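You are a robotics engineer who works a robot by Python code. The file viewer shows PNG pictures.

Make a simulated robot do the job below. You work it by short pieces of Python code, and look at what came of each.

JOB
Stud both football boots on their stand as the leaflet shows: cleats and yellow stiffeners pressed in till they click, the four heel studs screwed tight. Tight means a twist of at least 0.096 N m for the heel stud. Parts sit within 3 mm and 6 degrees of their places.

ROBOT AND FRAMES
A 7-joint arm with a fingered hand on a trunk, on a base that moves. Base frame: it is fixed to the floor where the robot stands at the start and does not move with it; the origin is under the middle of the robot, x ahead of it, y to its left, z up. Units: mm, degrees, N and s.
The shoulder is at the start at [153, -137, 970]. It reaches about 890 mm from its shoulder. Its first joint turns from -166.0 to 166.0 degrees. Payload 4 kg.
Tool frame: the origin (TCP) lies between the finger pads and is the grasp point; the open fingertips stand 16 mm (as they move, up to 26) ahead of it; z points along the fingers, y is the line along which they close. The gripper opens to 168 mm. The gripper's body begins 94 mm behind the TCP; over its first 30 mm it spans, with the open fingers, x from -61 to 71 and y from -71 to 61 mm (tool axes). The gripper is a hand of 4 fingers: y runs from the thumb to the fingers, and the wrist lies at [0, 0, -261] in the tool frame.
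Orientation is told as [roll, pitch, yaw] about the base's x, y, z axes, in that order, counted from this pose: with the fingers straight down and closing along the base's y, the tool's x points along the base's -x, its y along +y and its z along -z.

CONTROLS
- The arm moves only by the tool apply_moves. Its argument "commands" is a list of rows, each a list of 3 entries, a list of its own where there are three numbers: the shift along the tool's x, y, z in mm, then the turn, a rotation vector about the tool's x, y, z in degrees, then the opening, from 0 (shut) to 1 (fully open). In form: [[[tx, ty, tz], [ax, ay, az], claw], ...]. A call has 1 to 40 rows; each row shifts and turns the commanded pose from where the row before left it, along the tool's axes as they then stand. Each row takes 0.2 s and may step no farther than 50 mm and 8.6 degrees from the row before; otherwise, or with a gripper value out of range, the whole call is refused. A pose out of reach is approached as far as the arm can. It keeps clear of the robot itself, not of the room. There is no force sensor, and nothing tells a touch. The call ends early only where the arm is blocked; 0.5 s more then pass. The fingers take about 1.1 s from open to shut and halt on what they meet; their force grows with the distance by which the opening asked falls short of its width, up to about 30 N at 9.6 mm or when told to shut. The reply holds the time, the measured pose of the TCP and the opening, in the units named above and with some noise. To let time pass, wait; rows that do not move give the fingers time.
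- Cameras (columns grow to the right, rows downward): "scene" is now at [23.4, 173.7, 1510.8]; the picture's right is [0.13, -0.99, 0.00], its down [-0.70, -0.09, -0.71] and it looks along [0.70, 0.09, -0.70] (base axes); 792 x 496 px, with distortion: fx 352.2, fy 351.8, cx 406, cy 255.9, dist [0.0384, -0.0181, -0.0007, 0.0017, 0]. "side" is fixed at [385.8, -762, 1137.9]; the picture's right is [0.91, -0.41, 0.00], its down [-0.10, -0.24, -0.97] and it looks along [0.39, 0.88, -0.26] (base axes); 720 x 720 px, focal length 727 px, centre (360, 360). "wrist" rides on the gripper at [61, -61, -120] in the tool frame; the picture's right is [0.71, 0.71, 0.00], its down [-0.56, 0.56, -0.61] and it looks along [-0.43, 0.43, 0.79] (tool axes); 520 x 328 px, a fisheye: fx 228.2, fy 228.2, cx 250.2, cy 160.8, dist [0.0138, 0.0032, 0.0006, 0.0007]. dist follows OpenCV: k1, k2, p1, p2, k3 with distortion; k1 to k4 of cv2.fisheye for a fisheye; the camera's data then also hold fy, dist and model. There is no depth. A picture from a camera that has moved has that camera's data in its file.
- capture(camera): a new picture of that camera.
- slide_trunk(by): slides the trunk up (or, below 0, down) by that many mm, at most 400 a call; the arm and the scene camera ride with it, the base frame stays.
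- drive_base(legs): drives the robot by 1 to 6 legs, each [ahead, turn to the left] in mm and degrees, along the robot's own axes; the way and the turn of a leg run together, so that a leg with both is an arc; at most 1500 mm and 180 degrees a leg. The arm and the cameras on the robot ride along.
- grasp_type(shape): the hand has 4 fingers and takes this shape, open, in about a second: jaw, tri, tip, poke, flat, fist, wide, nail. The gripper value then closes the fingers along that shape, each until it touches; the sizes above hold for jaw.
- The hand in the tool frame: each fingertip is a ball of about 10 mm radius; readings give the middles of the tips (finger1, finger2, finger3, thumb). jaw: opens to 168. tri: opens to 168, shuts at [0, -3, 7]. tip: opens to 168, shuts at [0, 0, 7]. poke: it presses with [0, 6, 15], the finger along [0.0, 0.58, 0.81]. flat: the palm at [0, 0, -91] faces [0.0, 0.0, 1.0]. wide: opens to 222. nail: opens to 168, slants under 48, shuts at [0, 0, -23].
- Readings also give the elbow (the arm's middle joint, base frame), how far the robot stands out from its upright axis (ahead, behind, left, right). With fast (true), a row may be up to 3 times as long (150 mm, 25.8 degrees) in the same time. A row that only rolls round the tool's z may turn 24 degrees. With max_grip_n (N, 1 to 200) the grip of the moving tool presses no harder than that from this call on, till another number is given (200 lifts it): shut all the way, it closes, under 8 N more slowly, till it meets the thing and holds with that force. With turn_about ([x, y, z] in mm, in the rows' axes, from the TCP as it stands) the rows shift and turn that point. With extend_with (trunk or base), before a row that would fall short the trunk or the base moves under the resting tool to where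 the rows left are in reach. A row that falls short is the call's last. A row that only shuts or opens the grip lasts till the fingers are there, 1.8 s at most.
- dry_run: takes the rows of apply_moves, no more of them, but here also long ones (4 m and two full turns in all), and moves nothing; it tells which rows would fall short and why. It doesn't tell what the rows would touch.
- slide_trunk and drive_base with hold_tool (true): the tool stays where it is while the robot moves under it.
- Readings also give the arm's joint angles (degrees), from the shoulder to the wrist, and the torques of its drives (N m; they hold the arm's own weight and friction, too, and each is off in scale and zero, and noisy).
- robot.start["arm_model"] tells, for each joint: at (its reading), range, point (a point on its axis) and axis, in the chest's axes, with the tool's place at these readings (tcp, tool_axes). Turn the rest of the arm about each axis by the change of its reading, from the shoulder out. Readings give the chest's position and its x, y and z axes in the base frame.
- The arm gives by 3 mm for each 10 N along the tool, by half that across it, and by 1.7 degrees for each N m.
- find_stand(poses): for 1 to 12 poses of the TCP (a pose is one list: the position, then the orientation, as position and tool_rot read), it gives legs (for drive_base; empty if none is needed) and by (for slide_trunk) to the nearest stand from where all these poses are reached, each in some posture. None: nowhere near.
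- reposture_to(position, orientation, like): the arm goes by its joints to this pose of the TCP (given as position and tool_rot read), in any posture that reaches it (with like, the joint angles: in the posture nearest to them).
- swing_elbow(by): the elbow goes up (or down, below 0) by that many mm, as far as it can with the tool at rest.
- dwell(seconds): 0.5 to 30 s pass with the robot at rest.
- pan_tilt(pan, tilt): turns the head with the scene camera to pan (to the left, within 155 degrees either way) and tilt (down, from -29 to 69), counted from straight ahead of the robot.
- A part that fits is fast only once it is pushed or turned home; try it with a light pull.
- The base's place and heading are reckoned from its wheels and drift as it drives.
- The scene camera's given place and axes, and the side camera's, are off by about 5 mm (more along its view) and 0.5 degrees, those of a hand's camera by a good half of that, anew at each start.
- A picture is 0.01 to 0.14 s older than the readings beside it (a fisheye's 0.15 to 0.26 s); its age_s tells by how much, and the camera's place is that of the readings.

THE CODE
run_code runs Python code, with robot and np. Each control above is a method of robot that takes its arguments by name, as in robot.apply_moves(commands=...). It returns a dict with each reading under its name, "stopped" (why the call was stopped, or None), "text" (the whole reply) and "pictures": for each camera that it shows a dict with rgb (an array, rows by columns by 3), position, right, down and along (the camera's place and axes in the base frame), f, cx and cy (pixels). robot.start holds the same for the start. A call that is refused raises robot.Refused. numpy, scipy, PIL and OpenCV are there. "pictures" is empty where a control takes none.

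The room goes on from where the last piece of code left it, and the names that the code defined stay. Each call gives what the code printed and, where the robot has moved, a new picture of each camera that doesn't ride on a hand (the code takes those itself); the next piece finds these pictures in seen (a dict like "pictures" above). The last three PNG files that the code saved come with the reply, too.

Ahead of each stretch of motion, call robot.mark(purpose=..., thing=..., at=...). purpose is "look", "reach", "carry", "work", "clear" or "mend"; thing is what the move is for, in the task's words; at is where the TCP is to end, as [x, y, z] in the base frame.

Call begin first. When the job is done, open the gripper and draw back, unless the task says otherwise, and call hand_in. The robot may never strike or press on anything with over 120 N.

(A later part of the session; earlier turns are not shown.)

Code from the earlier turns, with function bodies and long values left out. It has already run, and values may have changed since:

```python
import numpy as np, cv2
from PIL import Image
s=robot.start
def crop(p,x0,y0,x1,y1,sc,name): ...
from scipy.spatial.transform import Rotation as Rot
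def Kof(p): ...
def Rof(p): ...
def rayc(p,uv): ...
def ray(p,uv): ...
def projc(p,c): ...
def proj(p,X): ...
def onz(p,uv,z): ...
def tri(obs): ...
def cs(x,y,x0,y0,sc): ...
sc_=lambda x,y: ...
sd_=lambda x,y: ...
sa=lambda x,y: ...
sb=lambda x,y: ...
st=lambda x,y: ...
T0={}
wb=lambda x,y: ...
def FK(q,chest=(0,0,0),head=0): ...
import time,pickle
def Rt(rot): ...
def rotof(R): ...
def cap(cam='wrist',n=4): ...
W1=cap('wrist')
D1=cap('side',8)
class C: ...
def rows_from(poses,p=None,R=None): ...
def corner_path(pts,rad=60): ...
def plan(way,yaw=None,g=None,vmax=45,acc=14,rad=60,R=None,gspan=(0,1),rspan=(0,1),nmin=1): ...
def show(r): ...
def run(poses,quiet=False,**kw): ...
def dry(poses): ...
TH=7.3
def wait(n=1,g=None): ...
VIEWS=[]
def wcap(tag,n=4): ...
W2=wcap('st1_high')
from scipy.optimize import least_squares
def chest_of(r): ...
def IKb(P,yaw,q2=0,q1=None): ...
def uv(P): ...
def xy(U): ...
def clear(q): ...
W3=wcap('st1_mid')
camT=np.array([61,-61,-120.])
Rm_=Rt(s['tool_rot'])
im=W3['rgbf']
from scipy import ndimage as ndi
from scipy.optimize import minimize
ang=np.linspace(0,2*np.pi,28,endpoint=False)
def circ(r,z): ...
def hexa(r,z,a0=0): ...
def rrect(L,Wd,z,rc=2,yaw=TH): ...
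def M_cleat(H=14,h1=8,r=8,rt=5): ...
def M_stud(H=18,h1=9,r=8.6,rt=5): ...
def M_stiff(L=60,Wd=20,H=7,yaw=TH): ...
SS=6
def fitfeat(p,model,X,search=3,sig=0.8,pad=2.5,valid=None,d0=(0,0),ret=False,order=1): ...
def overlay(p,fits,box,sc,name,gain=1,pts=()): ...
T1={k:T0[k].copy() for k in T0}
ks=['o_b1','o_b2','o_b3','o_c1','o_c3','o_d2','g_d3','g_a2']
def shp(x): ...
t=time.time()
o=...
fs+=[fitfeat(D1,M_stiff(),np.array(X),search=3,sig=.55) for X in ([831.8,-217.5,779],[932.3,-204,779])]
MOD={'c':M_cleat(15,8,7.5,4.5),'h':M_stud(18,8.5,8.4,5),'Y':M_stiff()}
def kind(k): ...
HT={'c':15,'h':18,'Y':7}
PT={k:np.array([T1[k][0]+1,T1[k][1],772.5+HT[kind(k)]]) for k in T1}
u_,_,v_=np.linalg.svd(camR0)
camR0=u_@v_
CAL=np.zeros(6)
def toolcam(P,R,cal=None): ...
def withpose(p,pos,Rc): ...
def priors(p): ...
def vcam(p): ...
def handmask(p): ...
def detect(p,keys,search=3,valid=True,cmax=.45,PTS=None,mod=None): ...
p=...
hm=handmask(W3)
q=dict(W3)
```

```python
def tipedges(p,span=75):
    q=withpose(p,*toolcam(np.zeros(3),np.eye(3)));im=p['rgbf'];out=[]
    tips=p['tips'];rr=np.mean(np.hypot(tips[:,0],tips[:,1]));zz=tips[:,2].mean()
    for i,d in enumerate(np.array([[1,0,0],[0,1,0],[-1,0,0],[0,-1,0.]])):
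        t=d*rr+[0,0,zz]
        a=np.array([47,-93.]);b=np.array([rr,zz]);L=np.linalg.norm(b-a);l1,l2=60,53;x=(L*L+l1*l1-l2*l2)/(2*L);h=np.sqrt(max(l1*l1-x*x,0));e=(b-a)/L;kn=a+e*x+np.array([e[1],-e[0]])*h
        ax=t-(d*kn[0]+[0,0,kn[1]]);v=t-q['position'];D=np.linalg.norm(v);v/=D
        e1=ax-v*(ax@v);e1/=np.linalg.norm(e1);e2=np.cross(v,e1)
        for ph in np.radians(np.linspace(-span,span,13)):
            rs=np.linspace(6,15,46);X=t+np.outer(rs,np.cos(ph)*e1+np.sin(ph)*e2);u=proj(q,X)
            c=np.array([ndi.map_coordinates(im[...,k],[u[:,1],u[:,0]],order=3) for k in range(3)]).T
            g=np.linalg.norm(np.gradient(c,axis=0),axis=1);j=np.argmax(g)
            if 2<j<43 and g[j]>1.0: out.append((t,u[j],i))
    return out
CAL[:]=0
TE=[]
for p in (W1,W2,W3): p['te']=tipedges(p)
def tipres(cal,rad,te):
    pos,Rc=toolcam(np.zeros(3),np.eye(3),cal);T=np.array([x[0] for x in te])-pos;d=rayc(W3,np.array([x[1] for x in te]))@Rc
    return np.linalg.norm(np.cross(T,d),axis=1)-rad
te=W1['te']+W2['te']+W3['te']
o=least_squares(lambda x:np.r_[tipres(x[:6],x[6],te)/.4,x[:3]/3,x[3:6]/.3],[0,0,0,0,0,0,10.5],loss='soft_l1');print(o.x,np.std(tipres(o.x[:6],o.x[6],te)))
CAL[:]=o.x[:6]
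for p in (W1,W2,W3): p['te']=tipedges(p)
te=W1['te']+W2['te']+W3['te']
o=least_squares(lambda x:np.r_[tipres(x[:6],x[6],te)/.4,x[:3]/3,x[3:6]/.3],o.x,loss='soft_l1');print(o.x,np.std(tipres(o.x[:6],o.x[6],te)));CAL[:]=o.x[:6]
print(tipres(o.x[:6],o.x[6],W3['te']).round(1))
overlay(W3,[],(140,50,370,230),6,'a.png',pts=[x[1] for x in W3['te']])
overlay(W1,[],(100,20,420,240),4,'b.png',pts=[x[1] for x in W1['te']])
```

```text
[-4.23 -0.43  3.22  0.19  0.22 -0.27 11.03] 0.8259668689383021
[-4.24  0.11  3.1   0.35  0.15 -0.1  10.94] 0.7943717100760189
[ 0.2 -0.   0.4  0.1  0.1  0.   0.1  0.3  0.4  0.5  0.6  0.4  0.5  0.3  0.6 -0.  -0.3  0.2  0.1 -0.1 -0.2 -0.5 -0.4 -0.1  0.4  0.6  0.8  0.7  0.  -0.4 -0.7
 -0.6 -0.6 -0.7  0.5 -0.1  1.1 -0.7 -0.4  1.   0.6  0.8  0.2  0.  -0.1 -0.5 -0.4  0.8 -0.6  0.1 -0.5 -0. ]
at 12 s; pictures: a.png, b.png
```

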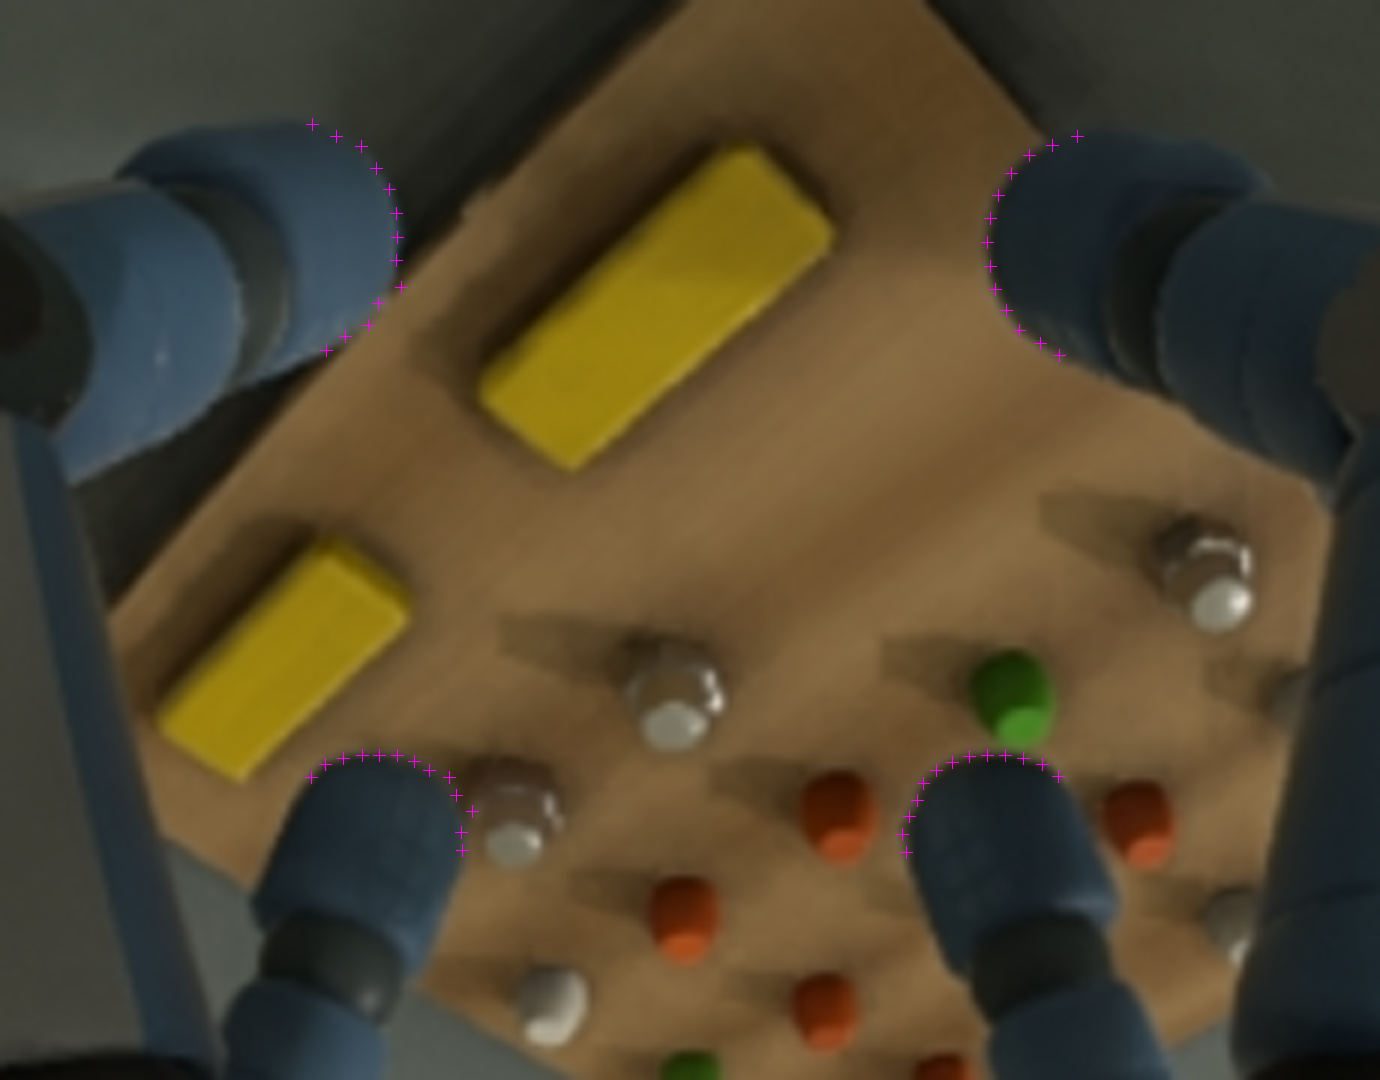

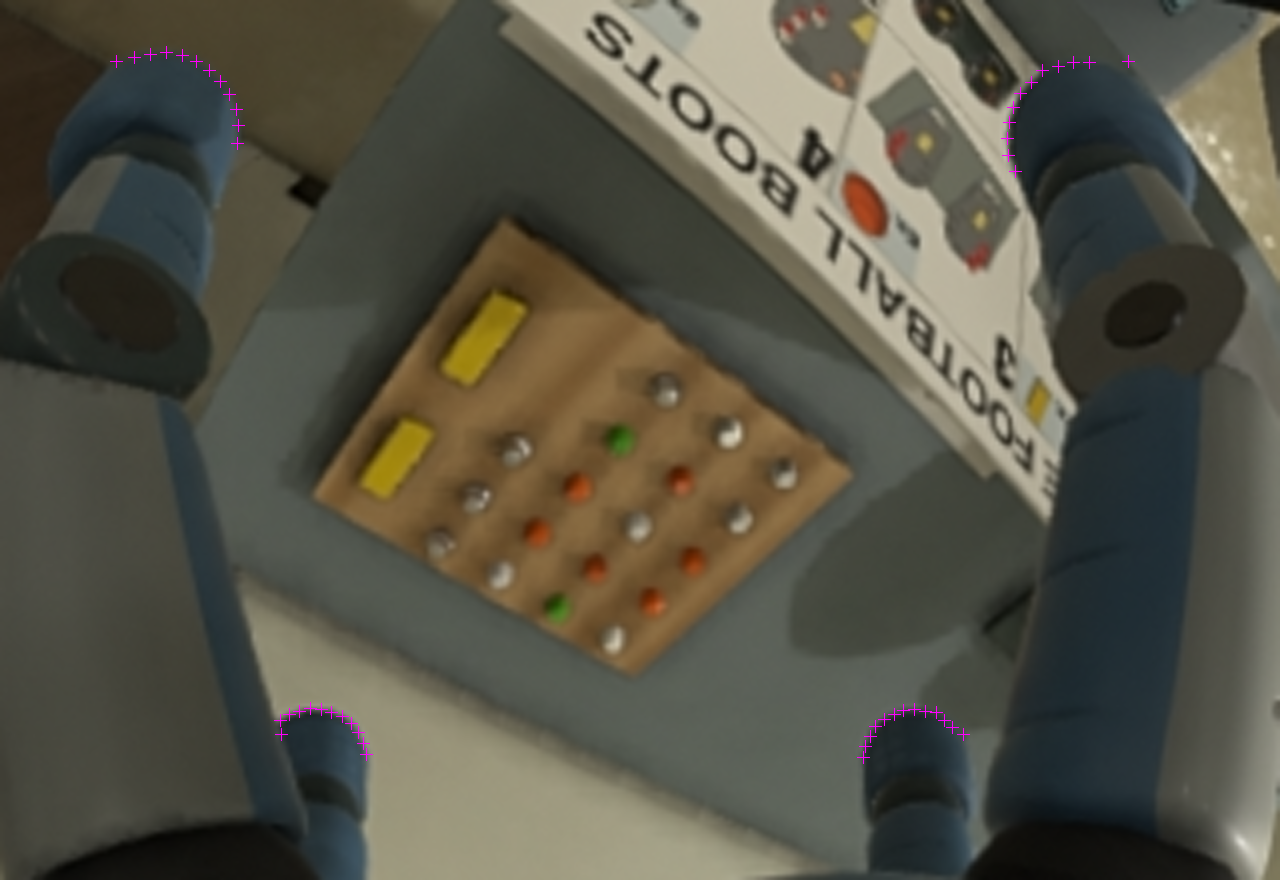

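```python
from scipy.sparse import lil_matrix
TEall=W1['te']+W2['te']+W3['te']
for k in ('h_a4','h_b4','h_c4','h_e3','w_e1'): W1['obs'].pop(k,None)
FIX=[D1];D1['sig']=(6,.5)
EXTRA=[]   # (point in the tool frame, pixel, sigma)
def grp(k): return 'S' if k[0] in 'LR' else 'T'
def BA(views=None,verbose=True,tipw=1.5,calfree=True):
    global CAL
    views=[v for v in (views or VIEWS) if v.get('obs')];fx=[v for v in FIX if v.get('obs')]
    keys=sorted({k for v in views+fx for k in v['obs']});ki={k:i for i,k in enumerate(keys)}
    pri=[priors(v) for v in views];P0=np.array([PT[k] for k in keys]);nv=len(views);nk=len(keys)
    ht=np.array([HT[kind(k)] if grp(k)=='T' else 0 for k in keys]);gi=np.array([0 if grp(k)=='T' else 1 for k in keys])
    zs=np.array([.25 if kind(k)=='c' and grp(k)=='T' else .7 if grp(k)=='T' else (.6 if k[1]=='h' else .15) for k in keys])
    ob=[(np.array([ki[k] for k in v['obs']]),np.array([f['uv'] for f in v['obs'].values()]),np.array([f.get('s',.5 if k[0] in 'hY' else .25) for k,f in v['obs'].items()])) for v in views+fx]
    c0=CAL.copy()
    def un(x): return x[:6],x[6],x[7:9],x[9:9+3*nk].reshape(-1,3),x[9+3*nk:].reshape(-1,6)
    def f(x):
        cal,rad,zt,X,dv=un(x);out=[tipres(cal,rad,TEall)/tipw,cal[:3]/3,cal[3:]/.35,(X[:,2]-ht-zt[gi])/zs,((X-P0)/30).ravel(),(zt-[772,897])/30]
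        if not calfree: out.append((cal-c0)*100)
        pos,Rc=toolcam(np.zeros(3),np.eye(3),cal)
        for X_,u_,s_ in EXTRA: out.append((projc(W3,(np.array(X_)-pos)@Rc.T)[0]-u_)/s_)
        for i,v in enumerate(views+fx):
            d=dv[i];Rd=Rot.from_rotvec(np.radians(d[3:])).as_matrix()
            if i<nv: pos,Rc=toolcam(pri[i][0]+d[:3],Rd@pri[i][1],cal);sg=v.get('sig',(.45,.12))
            else: pos,Rc=v['position']+d[:3],Rof(v)@Rd.T;sg=v['sig']
            e=(projc(v,(X[ob[i][0]]-pos)@Rc.T)-ob[i][1])/ob[i][2][:,None];e=e.ravel();e=np.sign(e)*np.sqrt(2*4*(np.sqrt(1+e*e/4)-1))
            out+=[e,d[:3]/sg[0],d[3:]/sg[1]]
        return np.concatenate(out)
    x0=np.r_[CAL,10.9,772,897,P0.ravel(),np.zeros(6*(nv+len(fx)))]
    o=least_squares(f,x0,method='lm' ,max_nfev=8*len(x0));cal,rad,zt,X,dv=un(o.x);CAL=cal.copy()
    cov=np.linalg.inv(o.jac.T@o.jac);sd=np.sqrt(np.diag(cov))
    for k in keys: PT[k]=X[ki[k]].copy()
    for i,v in enumerate(views+fx):
        d=dv[i];Rd=Rot.from_rotvec(np.radians(d[3:])).as_matrix()
        if i<nv: v['est']=(pri[i][0]+d[:3],Rd@pri[i][1]);q=vcam(v)
        else: v['cam']=q=withpose(v,v['position']+d[:3],Rof(v)@Rd.T)
        e=proj(q,X[ob[i][0]])-ob[i][1]
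        if verbose: print(v.get('tag'),len(e),'rms %.2f'%np.sqrt((e**2).mean()),'d',d,*(['est-cmd',v['est'][0]-v['cp'],Rot.from_matrix(v['est'][1]@v['cR'].T).as_rotvec(degrees=True)] if i<nv else []))
    print('CAL',CAL,'sd',sd[:6],'rad %.2f'%rad,'z',zt,sd[7:9])
BA()
for p in VIEWS: p['obs']=detect(p,[k for k in PT if not(p is W1 and k[0]=='h')],search=1)
PT['w_e1']=PT['w_e2']+PT['w_d1']-PT['o_d2'];W1['obs'].update(detect(W1,['w_e1'],search=1))
BA()
for k in PT: print(k,PT[k],uv(PT[k]))
```

```text
first 15 rms 0.26 d [-0.07  0.09 -0.02  0.02  0.02  0.01] est-cmd [ 0.07  0.02 -0.54] [ 0.15  0.11 -0.  ]
st1_high 13 rms 0.23 d [-0.08 -0.36 -0.04 -0.06  0.07 -0.02] est-cmd [0.2  0.4  0.16] [-0.23  0.17  0.03]
st1_mid 12 rms 0.30 d [ 0.12  0.27  0.09  0.09 -0.07  0.06] est-cmd [-0.17 -0.08 -0.36] [ 0.16 -0.18  0.16]
None 19 rms 1.91 d [-0.25 -0.38 -2.42 -0.01 -0.11 -0.42]
CAL [-4.6  -0.74  3.54 -0.01  0.19 -0.18] sd [0.45 0.46 0.69 0.17 0.16 0.13] rad 10.84 z [769.53 897.  ] [ 1.4 30. ]
first 16 rms 0.27 d [-0.05  0.09 -0.02  0.02  0.01  0.  ] est-cmd [ 0.1   0.02 -0.54] [ 0.15  0.1  -0.01]
st1_high 16 rms 0.30 d [-0.06 -0.43  0.09 -0.05  0.06 -0.01] est-cmd [0.22 0.32 0.3 ] [-0.22  0.16  0.04]
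st1_mid 13 rms 0.46 d [ 0.11  0.35 -0.05  0.09 -0.04  0.05] est-cmd [-0.19  0.   -0.51] [ 0.16 -0.16  0.16]
None 19 rms 1.94 d [-1.11 -1.   -2.73  0.   -0.12 -0.43]
CAL [-4.7  -0.92  3.66 -0.1   0.22 -0.18] sd [0.45 0.44 0.68 0.16 0.15 0.13] rad 10.85 z [768.49 897.  ] [ 1.35 30.  ]
w_a1 [947.81  -4.37 783.51] [ 939.57 -124.77  783.51]
g_a2 [954.69 -52.17 783.5 ] [ 940.32 -173.05  783.5 ]
w_a3 [ 960.45 -100.14  783.52] [ 939.94 -221.37  783.52]
h_a4 [ 968.32 -147.21  786.5 ] [ 941.77 -269.06  786.5 ]
o_b1 [904.81  -8.99 783.42] [ 896.34 -123.88  783.42]
o_b2 [910.95 -57.11 783.41] [ 896.31 -172.4   783.41]
o_b3 [ 917.22 -105.54  783.52] [ 896.38 -221.23  783.52]
h_b4 [ 924.92 -153.46  785.68] [ 897.92 -269.74  785.68]
o_c1 [860.43 -14.86 783.5 ] [ 851.57 -124.07  783.5 ]
w_c2 [865.71 -63.42 783.56] [ 850.64 -172.9   783.56]
o_c3 [ 873.29 -110.85  783.49] [ 852.12 -220.91  783.49]
h_c4 [ 879.78 -159.19  785.62] [ 852.42 -269.69  785.62]
w_d1 [815.79 -20.59 783.45] [ 806.56 -124.08  783.45]
o_d2 [822.52 -68.49 783.54] [ 807.15 -172.45  783.54]
g_d3 [ 828.86 -116.73  783.61] [ 807.31 -221.1   783.61]
w_e2 [777.93 -74.27 783.47] [ 762.18 -172.52  783.47]
h_e3 [ 784.3  -122.58  786.06] [ 762.36 -221.24  786.06]
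w_e1 [771.59 -26.89 783.49] [ 761.92 -124.71  783.49]
Y1 [ 836.74 -221.29  776.31] [ 801.84 -325.82  776.31]
Y2 [ 936.79 -207.95  776.12] [ 902.77 -325.3   776.12]
at 12 s; pictures: none, as the robot has not moved
```

```python
print({k:(proj(D1['cam'],PT[k])[0]-f['uv']).round(1).tolist() for k,f in D1['obs'].items()})
D1['obs']=detect(D1,[k for k in PT if k!='w_e1'],search=1)
BA()
for v in (W1,W2,W3): print({k:(proj(vcam(v),PT[k])[0]-f['uv']).round(1).tolist() for k,f in v['obs'].items()})
for k in PT: print(k,PT[k],uv(PT[k]))
```

```text
{'w_a1': [0.1, 0.0], 'g_a2': [-0.1, 0.0], 'w_a3': [0.0, 0.0], 'h_a4': [-0.0, 0.0], 'o_b1': [-0.0, -0.1], 'o_b2': [-0.1, -0.1], 'o_b3': [0.1, 0.1], 'h_b4': [-0.3, -6.7], 'o_c1': [-0.0, 0.0], 'w_c2': [-0.1, 0.1], 'o_c3': [0.1, -0.0], 'h_c4': [-1.1, -7.0], 'w_d1': [0.0, -0.1], 'o_d2': [0.0, 0.1], 'g_d3': [0.2, 0.2], 'w_e2': [0.1, 0.0], 'h_e3': [-1.0, -6.8], 'Y1': [0.1, 0.9], 'Y2': [0.1, 0.6]}
first 16 rms 0.27 d [-0.03  0.1  -0.02  0.03  0.01  0.01] est-cmd [ 0.11  0.03 -0.53] [ 0.16  0.1  -0.01]
st1_high 16 rms 0.25 d [-0.06 -0.44  0.11 -0.05  0.07 -0.02] est-cmd [0.22 0.32 0.31] [-0.22  0.16  0.03]
st1_mid 13 rms 0.33 d [ 0.09  0.36 -0.07  0.08 -0.04  0.04] est-cmd [-0.2   0.01 -0.52] [ 0.15 -0.16  0.14]
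None 19 rms 0.18 d [ 0.3  -3.17 -3.81  0.15 -0.06 -0.34]
CAL [-4.66 -0.8   3.6  -0.05  0.22 -0.16] sd [0.45 0.44 0.68 0.16 0.15 0.13] rad 10.85 z [768.61 897.  ] [ 1.35 30.  ]
{'w_a1': [0.1, 0.1], 'g_a2': [-0.0, 0.1], 'w_a3': [-0.1, 0.3], 'o_b1': [-0.4, -0.3], 'o_b2': [-0.1, -0.4], 'o_b3': [0.3, -0.3], 'o_c1': [-0.1, 0.0], 'w_c2': [-0.1, 0.2], 'o_c3': [0.3, -0.1], 'w_d1': [-0.1, 0.2], 'o_d2': [-0.1, 0.2], 'g_d3': [0.5, -0.6], 'w_e2': [-0.1, 0.0], 'w_e1': [0.0, 0.0], 'Y1': [-0.5, 0.4], 'Y2': [-0.2, 0.6]}
{'w_a1': [0.1, -0.0], 'g_a2': [-0.1, -0.2], 'w_a3': [0.0, -0.2], 'o_b1': [0.0, 0.3], 'o_b2': [-0.1, 0.0], 'o_b3': [-0.1, -0.0], 'h_b4': [-0.9, 0.8], 'o_c3': [0.0, -0.1], 'h_c4': [-0.0, 0.1], 'w_d1': [0.1, -0.1], 'o_d2': [0.1, -0.2], 'g_d3': [0.0, 0.2], 'w_e2': [0.2, 0.0], 'h_e3': [0.2, 0.1], 'Y1': [-0.2, -0.1], 'Y2': [-0.2, -0.1]}
{'g_a2': [0.0, 0.1], 'w_a3': [0.0, 0.0], 'o_b1': [0.1, -0.0], 'o_b2': [0.1, 0.1], 'o_b3': [0.0, 0.1], 'h_b4': [0.7, -1.3], 'o_c3': [-0.2, 0.0], 'h_c4': [0.3, -0.4], 'o_d2': [-0.1, 0.0], 'g_d3': [-0.2, 0.0], 'h_e3': [-0.3, -0.3], 'Y1': [0.3, 0.2], 'Y2': [0.3, 0.1]}
w_a1 [947.76  -4.71 783.65] [ 939.48 -125.1   783.65]
g_a2 [954.61 -52.6  783.6 ] [ 940.19 -173.47  783.6 ]
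w_a3 [ 960.37 -100.49  783.62] [ 939.82 -221.7   783.62]
h_a4 [ 967.71 -148.19  786.61] [ 941.04 -269.95  786.61]
o_b1 [904.79  -9.41 783.55] [ 896.26 -124.3   783.55]
o_b2 [910.92 -57.52 783.51] [ 896.22 -172.8   783.51]
o_b3 [ 917.21 -105.9   783.6 ] [ 896.32 -221.59  783.6 ]
h_b4 [ 924.54 -153.12  786.54] [ 897.59 -269.36  786.54]
o_c1 [860.46 -15.26 783.62] [ 851.55 -124.47  783.62]
w_c2 [865.75 -63.79 783.68] [ 850.63 -173.28  783.68]
o_c3 [ 873.33 -111.19  783.57] [ 852.12 -221.26  783.57]
h_c4 [ 879.12 -158.99  786.18] [ 851.8  -269.4   786.18]
w_d1 [815.84 -20.91 783.58] [ 806.57 -124.4   783.58]
o_d2 [822.59 -68.87 783.62] [ 807.17 -172.83  783.62]
g_d3 [ 828.93 -117.07  783.67] [ 807.34 -221.45  783.67]
w_e2 [778.01 -74.58 783.58] [ 762.23 -172.83  783.58]
h_e3 [ 784.03 -122.31  786.48] [ 762.13 -220.94  786.48]
w_e1 [771.64 -27.25 783.61] [ 761.93 -125.08  783.61]
Y1 [ 836.84 -221.49  776.3 ] [ 801.91 -326.03  776.3 ]
Y2 [ 936.92 -208.18  776.07] [ 902.87 -325.54  776.07]
at 12 s; pictures: none, as the robot has not moved
```

```python
YC=TH-45
robot.mark(purpose='reach',thing='yellow stiffener',at=[836.8,-221.5,786])
r=run(plan([[836.8,-221.5,835],[836.8,-221.5,802]],yaw=YC,g=0.31,vmax=20,acc=6,rad=15)+wait(1))
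W4=wcap('st1_low');W4['obs']=detect(W4,list(PT),search=3)
print({k:(f['d'].round(1).tolist(),round(f['c'],2)) for k,f in W4['obs'].items()})
overlay(W4,W4['obs'].values(),(70,30,450,280),4,'a.png')
crop(cap('side'),470,440,630,570,7,'b.png')
```

```text
Traceback (most recent call last):
  File "code19", line 4, in <module>
    r=run(plan([[836.8,-221.5,835],[836.8,-221.5,802]],yaw=YC,g=0.31,vmax=20,acc=6,rad=15)+wait(1))
  File "code9", line 40, in run
    r=robot.apply_moves(commands=rows,**kw)
Refused: row 7 steps farther than a row can; nothing moved
at 12 s; pictures: scene, side
```

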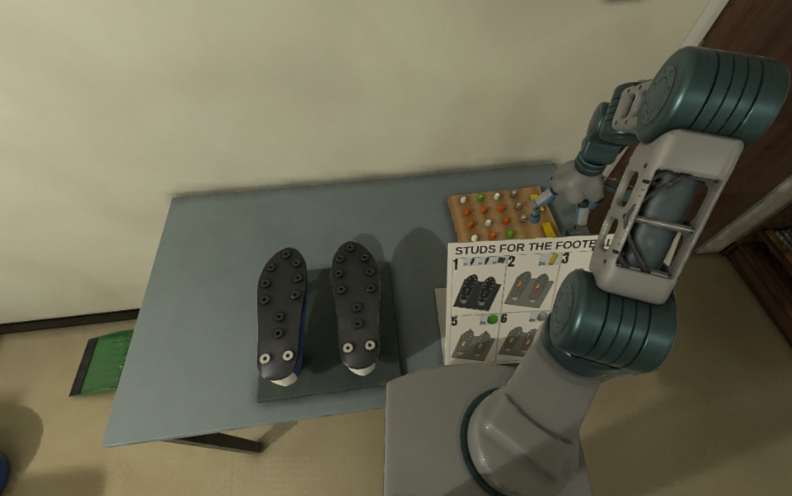

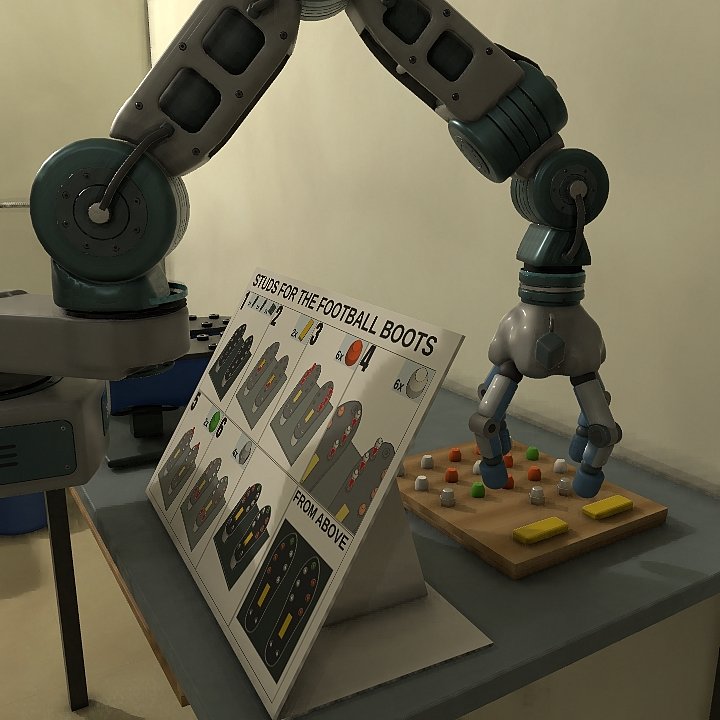

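```python
def hold(poses,n=1): return poses+[poses[-1]]*n
del wait
def stay(n=1,g=None): return [(C.p.copy(),C.R.copy(),C.g if g is None else g)]*n
robot.mark(purpose='reach',thing='yellow stiffener',at=[836.8,-221.5,786])
r=run(hold(plan([[836.8,-221.5,835],[836.8,-221.5,802]],yaw=YC,g=0.31,vmax=20,acc=6,rad=15,gspan=(0,.7))))
W4=wcap('st1_low');W4['obs']=detect(W4,list(PT),search=3)
print({k:(f['d'].round(1).tolist(),round(f['c'],2)) for k,f in W4['obs'].items()})
overlay(W4,W4['obs'].values(),(70,30,450,280),4,'a.png')
crop(cap('side'),470,440,630,570,7,'b.png')
```

```text
t 13.8 pos [ 837.4 -221.8  801.9] rot [-0.3, 0.0, -37.8] err [ 0.6 -0.3 -0.1] rerr [-0.24  0.18 -0.1 ] gap 51.1 stop None
   q [31.3, -12.0, 40.8, 104.9, 0.3, 34.3, -72.0] tq [-0.36, -0.82, -15.26, -3.23, 0.18, -0.01, 0.0] chest [270.1, -0.4, 1106.3] tips [[35.1, 0.9, 7.2], [0.0, 35.0, 6.8], [-35.8, 0.1, 6.9], [-0.4, -34.8, 6.4]]
{'o_c1': ([-0.4, 2.4], np.float64(0.04)), 'h_c4': ([-0.7, 1.5], np.float64(0.16)), 'w_d1': ([0.2, 2.5], np.float64(0.08)), 'o_d2': ([-0.7, 2.3], np.float64(0.04)), 'w_e2': ([-0.2, 2.6], np.float64(0.09)), 'h_e3': ([-0.9, 3.1], np.float64(0.17)), 'w_e1': ([0.6, 2.8], np.float64(0.09)), 'Y2': ([-2.0, 2.6], np.float64(0.07))}
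at 14 s; pictures: scene, side, a.png, b.png
```

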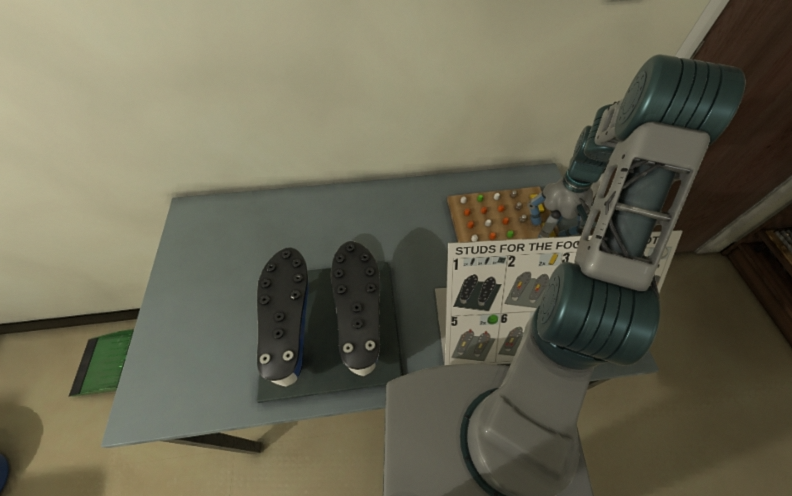

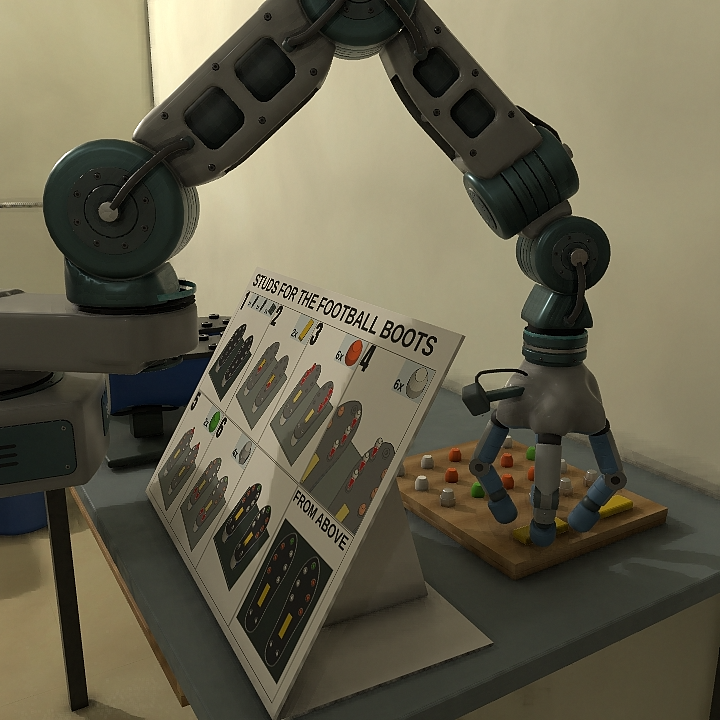

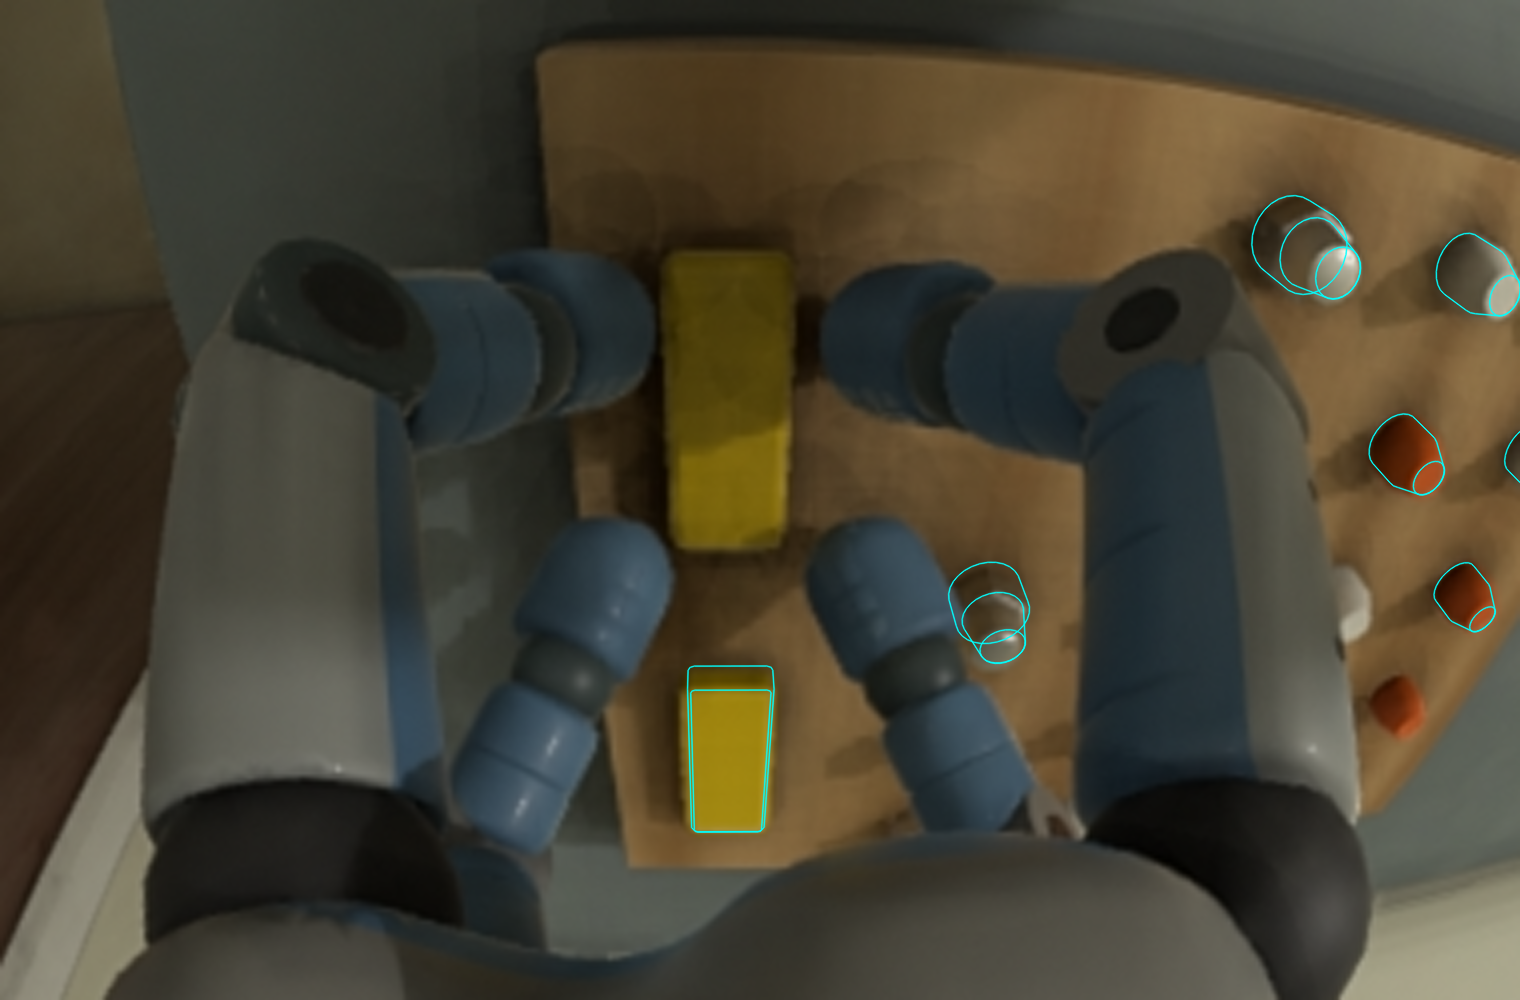

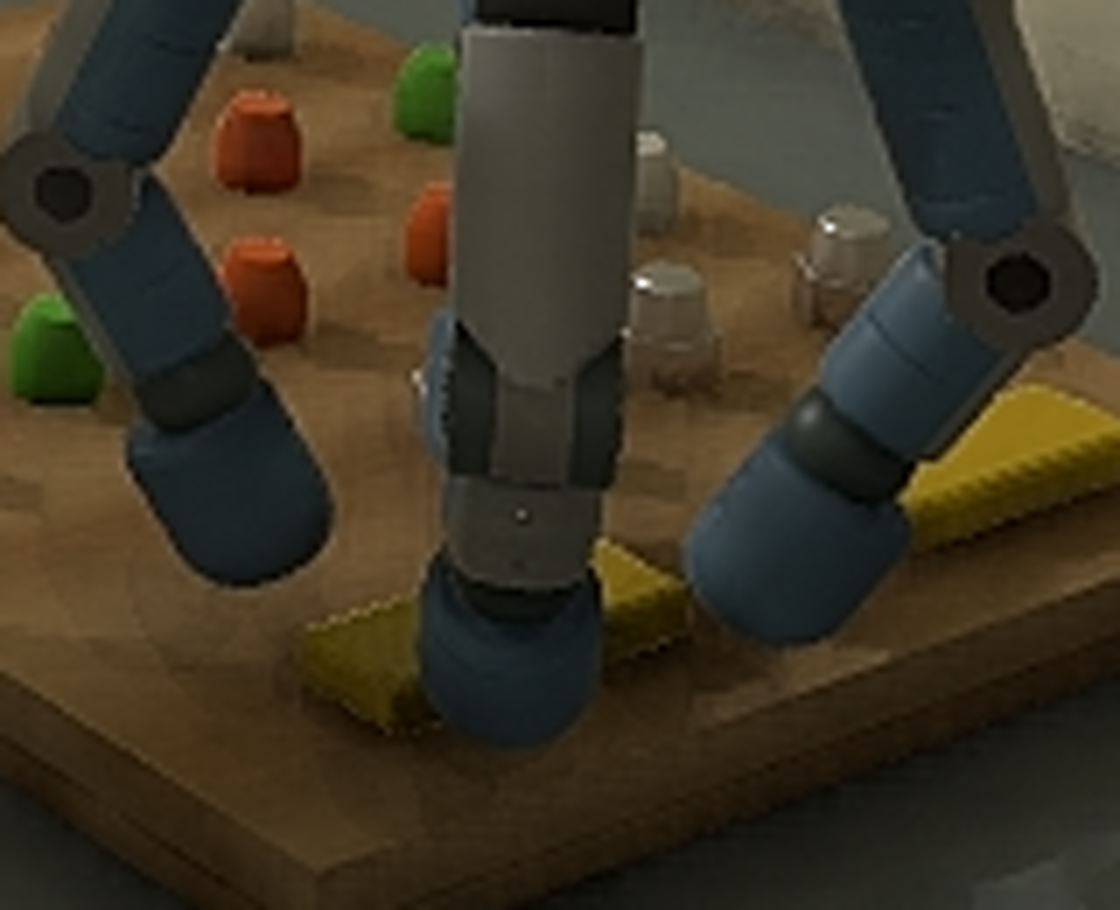

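```python
q=vcam(W4)
f=fitfeat(q,MOD['Y'],PT['Y1'],search=3,sig=.85,pad=2);print(f['d'],f['c'])
def shpY(x):
    return np.mean([fitfeat(vcam(v),M_stiff(*x),PT['Y1'],search=0,sig=.85,pad=2,d0=d)['c'] for v,d in((W4,f['d']),(W3,(0,0)),(W2,(0,0)))])
o=minimize(shpY,[60,20,7,TH],method='Nelder-Mead',options=dict(xatol=.1,fatol=1e-4,maxfev=60,initial_simplex=np.array([60,20,7,TH])+np.r_[np.zeros((1,4)),np.diag([1,.7,1,.7])]));print(o.x,o.fun)
W4['obs']['Y1']=f;W4['obs'].pop('Y2')
W4['te']=tipedges(W4);print(tipres(CAL,10.85,W4['te']).round(1))
BA()
print(PT['Y1'],uv(PT['Y1']),uv(PT['w_a1'])-uv(PT['w_e1']),uv(PT['w_a1'])-uv(PT['w_a3']))
overlay(W4,[f],(200,70,310,200),8,'a.png',gain=1.5,pts=[x[1] for x in W4['te']])
D2=cap('side');D2c=withpose(D2,D1['cam']['position'],Rof(D1['cam']))
P,R=W4['est'];tp=[P+R@(np.array(d)*35.3+[0,0,7]) for d in([1,0,0],[0,1,0],[-1,0,0],[0,-1,0])]
def ballpoly(p,X,r):
    v=X-p['position'];v/=np.linalg.norm(v);a=np.cross(v,[0,0,1.]);a/=np.linalg.norm(a);b=np.cross(v,a);return proj(p,X+r*(np.outer(np.cos(ang),a)+np.outer(np.sin(ang),b)))
overlay(D2,[[ballpoly(D2c,X,10.8) for X in tp]],(480,480,610,560),10,'b.png',gain=1.5)
```

```text
[-5.79 -0.65] 0.4471901730271109
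[58.5  19.32 10.11  7.37] 0.21981490704980855
[ 3.5  3.1  3.5  3.3  3.5  3.1  2.7  2.3  1.5  0.9  0.3 -0.1 -0.7  2.1  1.9  2.1  1.9  1.5  1.1  0.9  0.9  0.9  0.5  0.1  0.7  1.1  2.1  0.9  0.7  1.7  1.3
  1.9  1.9  1.7  1.5  1.9  1.5  0.7  0.9  0.9  0.7  2.3  1.7  0.7  1.9  1.3  1.3  1.3  1.5]
first 16 rms 0.27 d [-0.09  0.1  -0.15  0.02  0.09 -0.  ] est-cmd [ 0.05  0.03 -0.67] [ 0.15  0.18 -0.02]
st1_high 16 rms 0.33 d [ 0.   -0.67  0.19 -0.03  0.07 -0.08] est-cmd [0.28 0.09 0.39] [-0.2   0.17 -0.03]
st1_mid 13 rms 0.37 d [ 0.28  0.09  0.13  0.12 -0.07 -0.03] est-cmd [-0.02 -0.26 -0.33] [ 0.19 -0.18  0.07]
st1_low 8 rms 0.76 d [-0.2   0.5  -0.14 -0.12 -0.04  0.14] est-cmd [-0.2   0.35 -0.07] [-0.24  0.07  0.08]
None 19 rms 0.21 d [ 2.58 -0.87 -5.33  0.2  -0.12 -0.38]
CAL [-3.88 -0.65  3.61  0.04 -0.05 -0.11] sd [0.38 0.41 0.63 0.13 0.12 0.12] rad 10.84 z [770.41 897.  ] [ 1.05 30.  ]
[ 836.24 -223.46  778.41] [ 801.07 -327.91  778.41] [176.55  -0.22   0.02] [-0.24 96.11  0.04]
at 14 s; pictures: a.png, b.png
```

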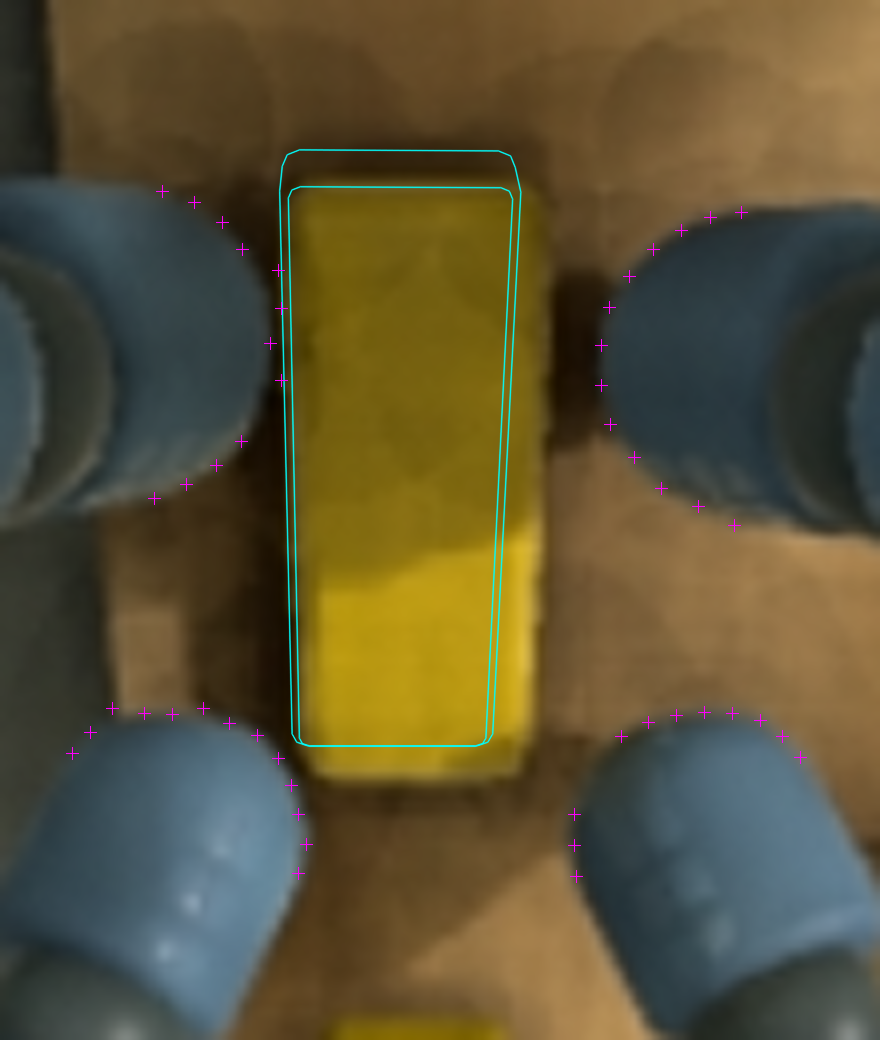

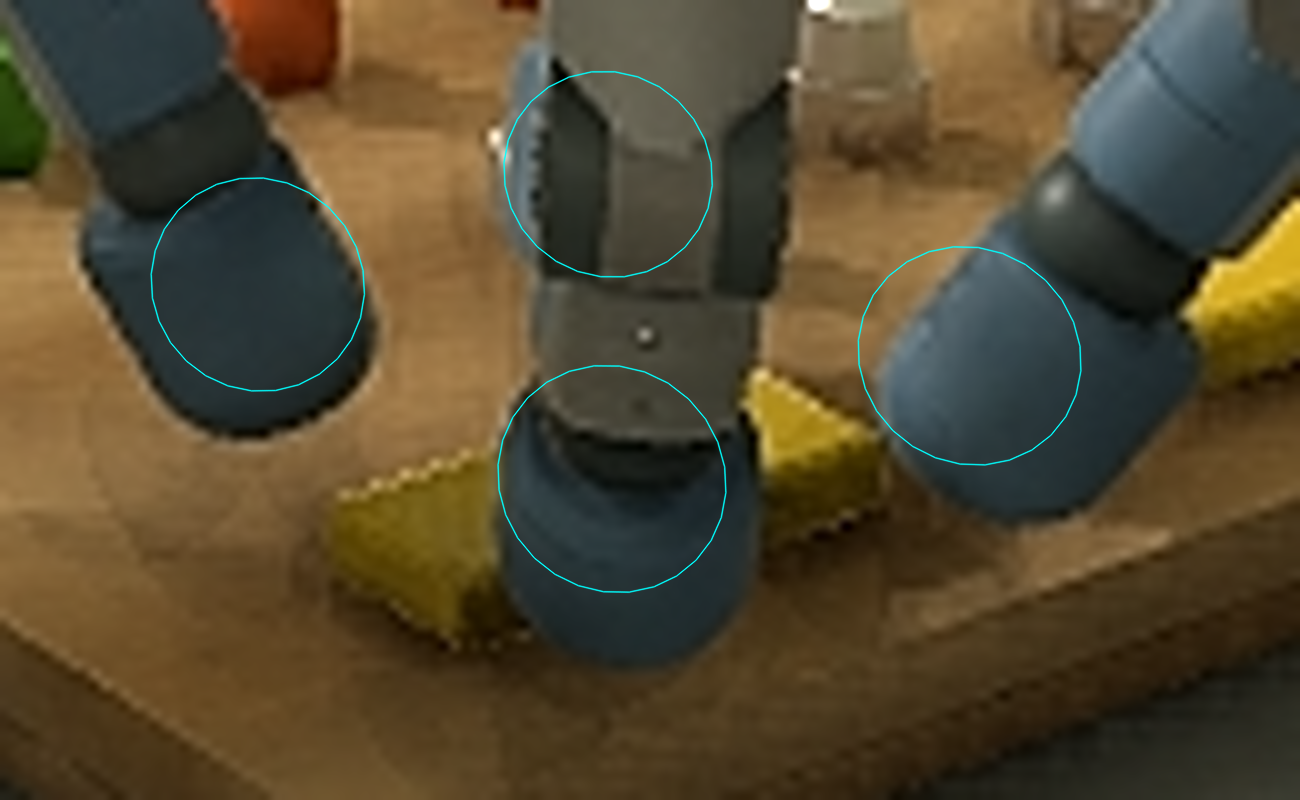

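```python
W4['obs'].pop('Y1');BA()
D2c=withpose(D2,D1['cam']['position'],Rof(D1['cam']))
X,e=tri([(D2c,cs(63,193,470,440,7)),(vcam(W4),cs(1142,315,70,30,4))]);P,R=W4['est'];print('knuckle',X,e,R.T@(X-P))
crop(D2,440,330,640,560,5,'a.png')
D1c=D1['cam'];P1_,R1_=W1['est']
tp=[P1_+R1_@(np.array(d)*93+[0,0,7]) for d in([1,0,0],[0,1,0],[-1,0,0],[0,-1,0])]
overlay(D1,[[ballpoly(D1c,X,10.8) for X in tp]],(310,60,590,200),5,'b.png',gain=1.3)
X,e=tri([(D1c,cs(308,452,310,0,5)),(vcam(W1),wb(1158,294))]);print('knuckle open',X,e,R1_.T@(X-P1_))
X,e=tri([(D1c,cs(966,422,310,0,5)),(vcam(W1),wb(390,287))]);print('thumb knuckle open',X,e,R1_.T@(X-P1_))
print(D1c['position'],PT['Y1'])
```

```text
first 16 rms 0.27 d [-0.09  0.13 -0.11  0.04  0.07  0.01] est-cmd [ 0.05  0.06 -0.63] [0.17 0.16 0.  ]
st1_high 16 rms 0.26 d [ 0.14 -0.52  0.17 -0.03  0.04 -0.06] est-cmd [0.42 0.24 0.37] [-0.2   0.14 -0.01]
st1_mid 13 rms 0.34 d [ 0.46  0.32  0.05  0.1  -0.08 -0.01] est-cmd [ 0.17 -0.02 -0.4 ] [ 0.17 -0.2   0.09]
st1_low 7 rms 0.15 d [-0.52  0.08 -0.08 -0.08 -0.01  0.09] est-cmd [-0.52 -0.08 -0.01] [-0.19  0.1   0.03]
None 19 rms 0.17 d [ 2.04 -1.62 -5.29  0.2  -0.14 -0.36]
CAL [-4.01 -0.72  3.69  0.01 -0.03 -0.13] sd [0.38 0.41 0.63 0.13 0.12 0.12] rad 10.84 z [769.82 897.  ] [ 1.08 30.  ]
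knuckle [ 781.5  -189.43  840.53] [0.9, 0.9] [ 62.99  -8.17 -38.55]
knuckle open [ 621.7  -269.37 1186.46] [1.1, 1.1] [ 74.72  -7.92 -45.8 ]
thumb knuckle open [ 686.2  -335.32 1187.54] [0.13, 0.13] [  9.77 -73.41 -47.25]
[ 387.84 -763.62 1132.61] [ 837.34 -222.02  777.5 ]
at 14 s; pictures: a.png, b.png
```

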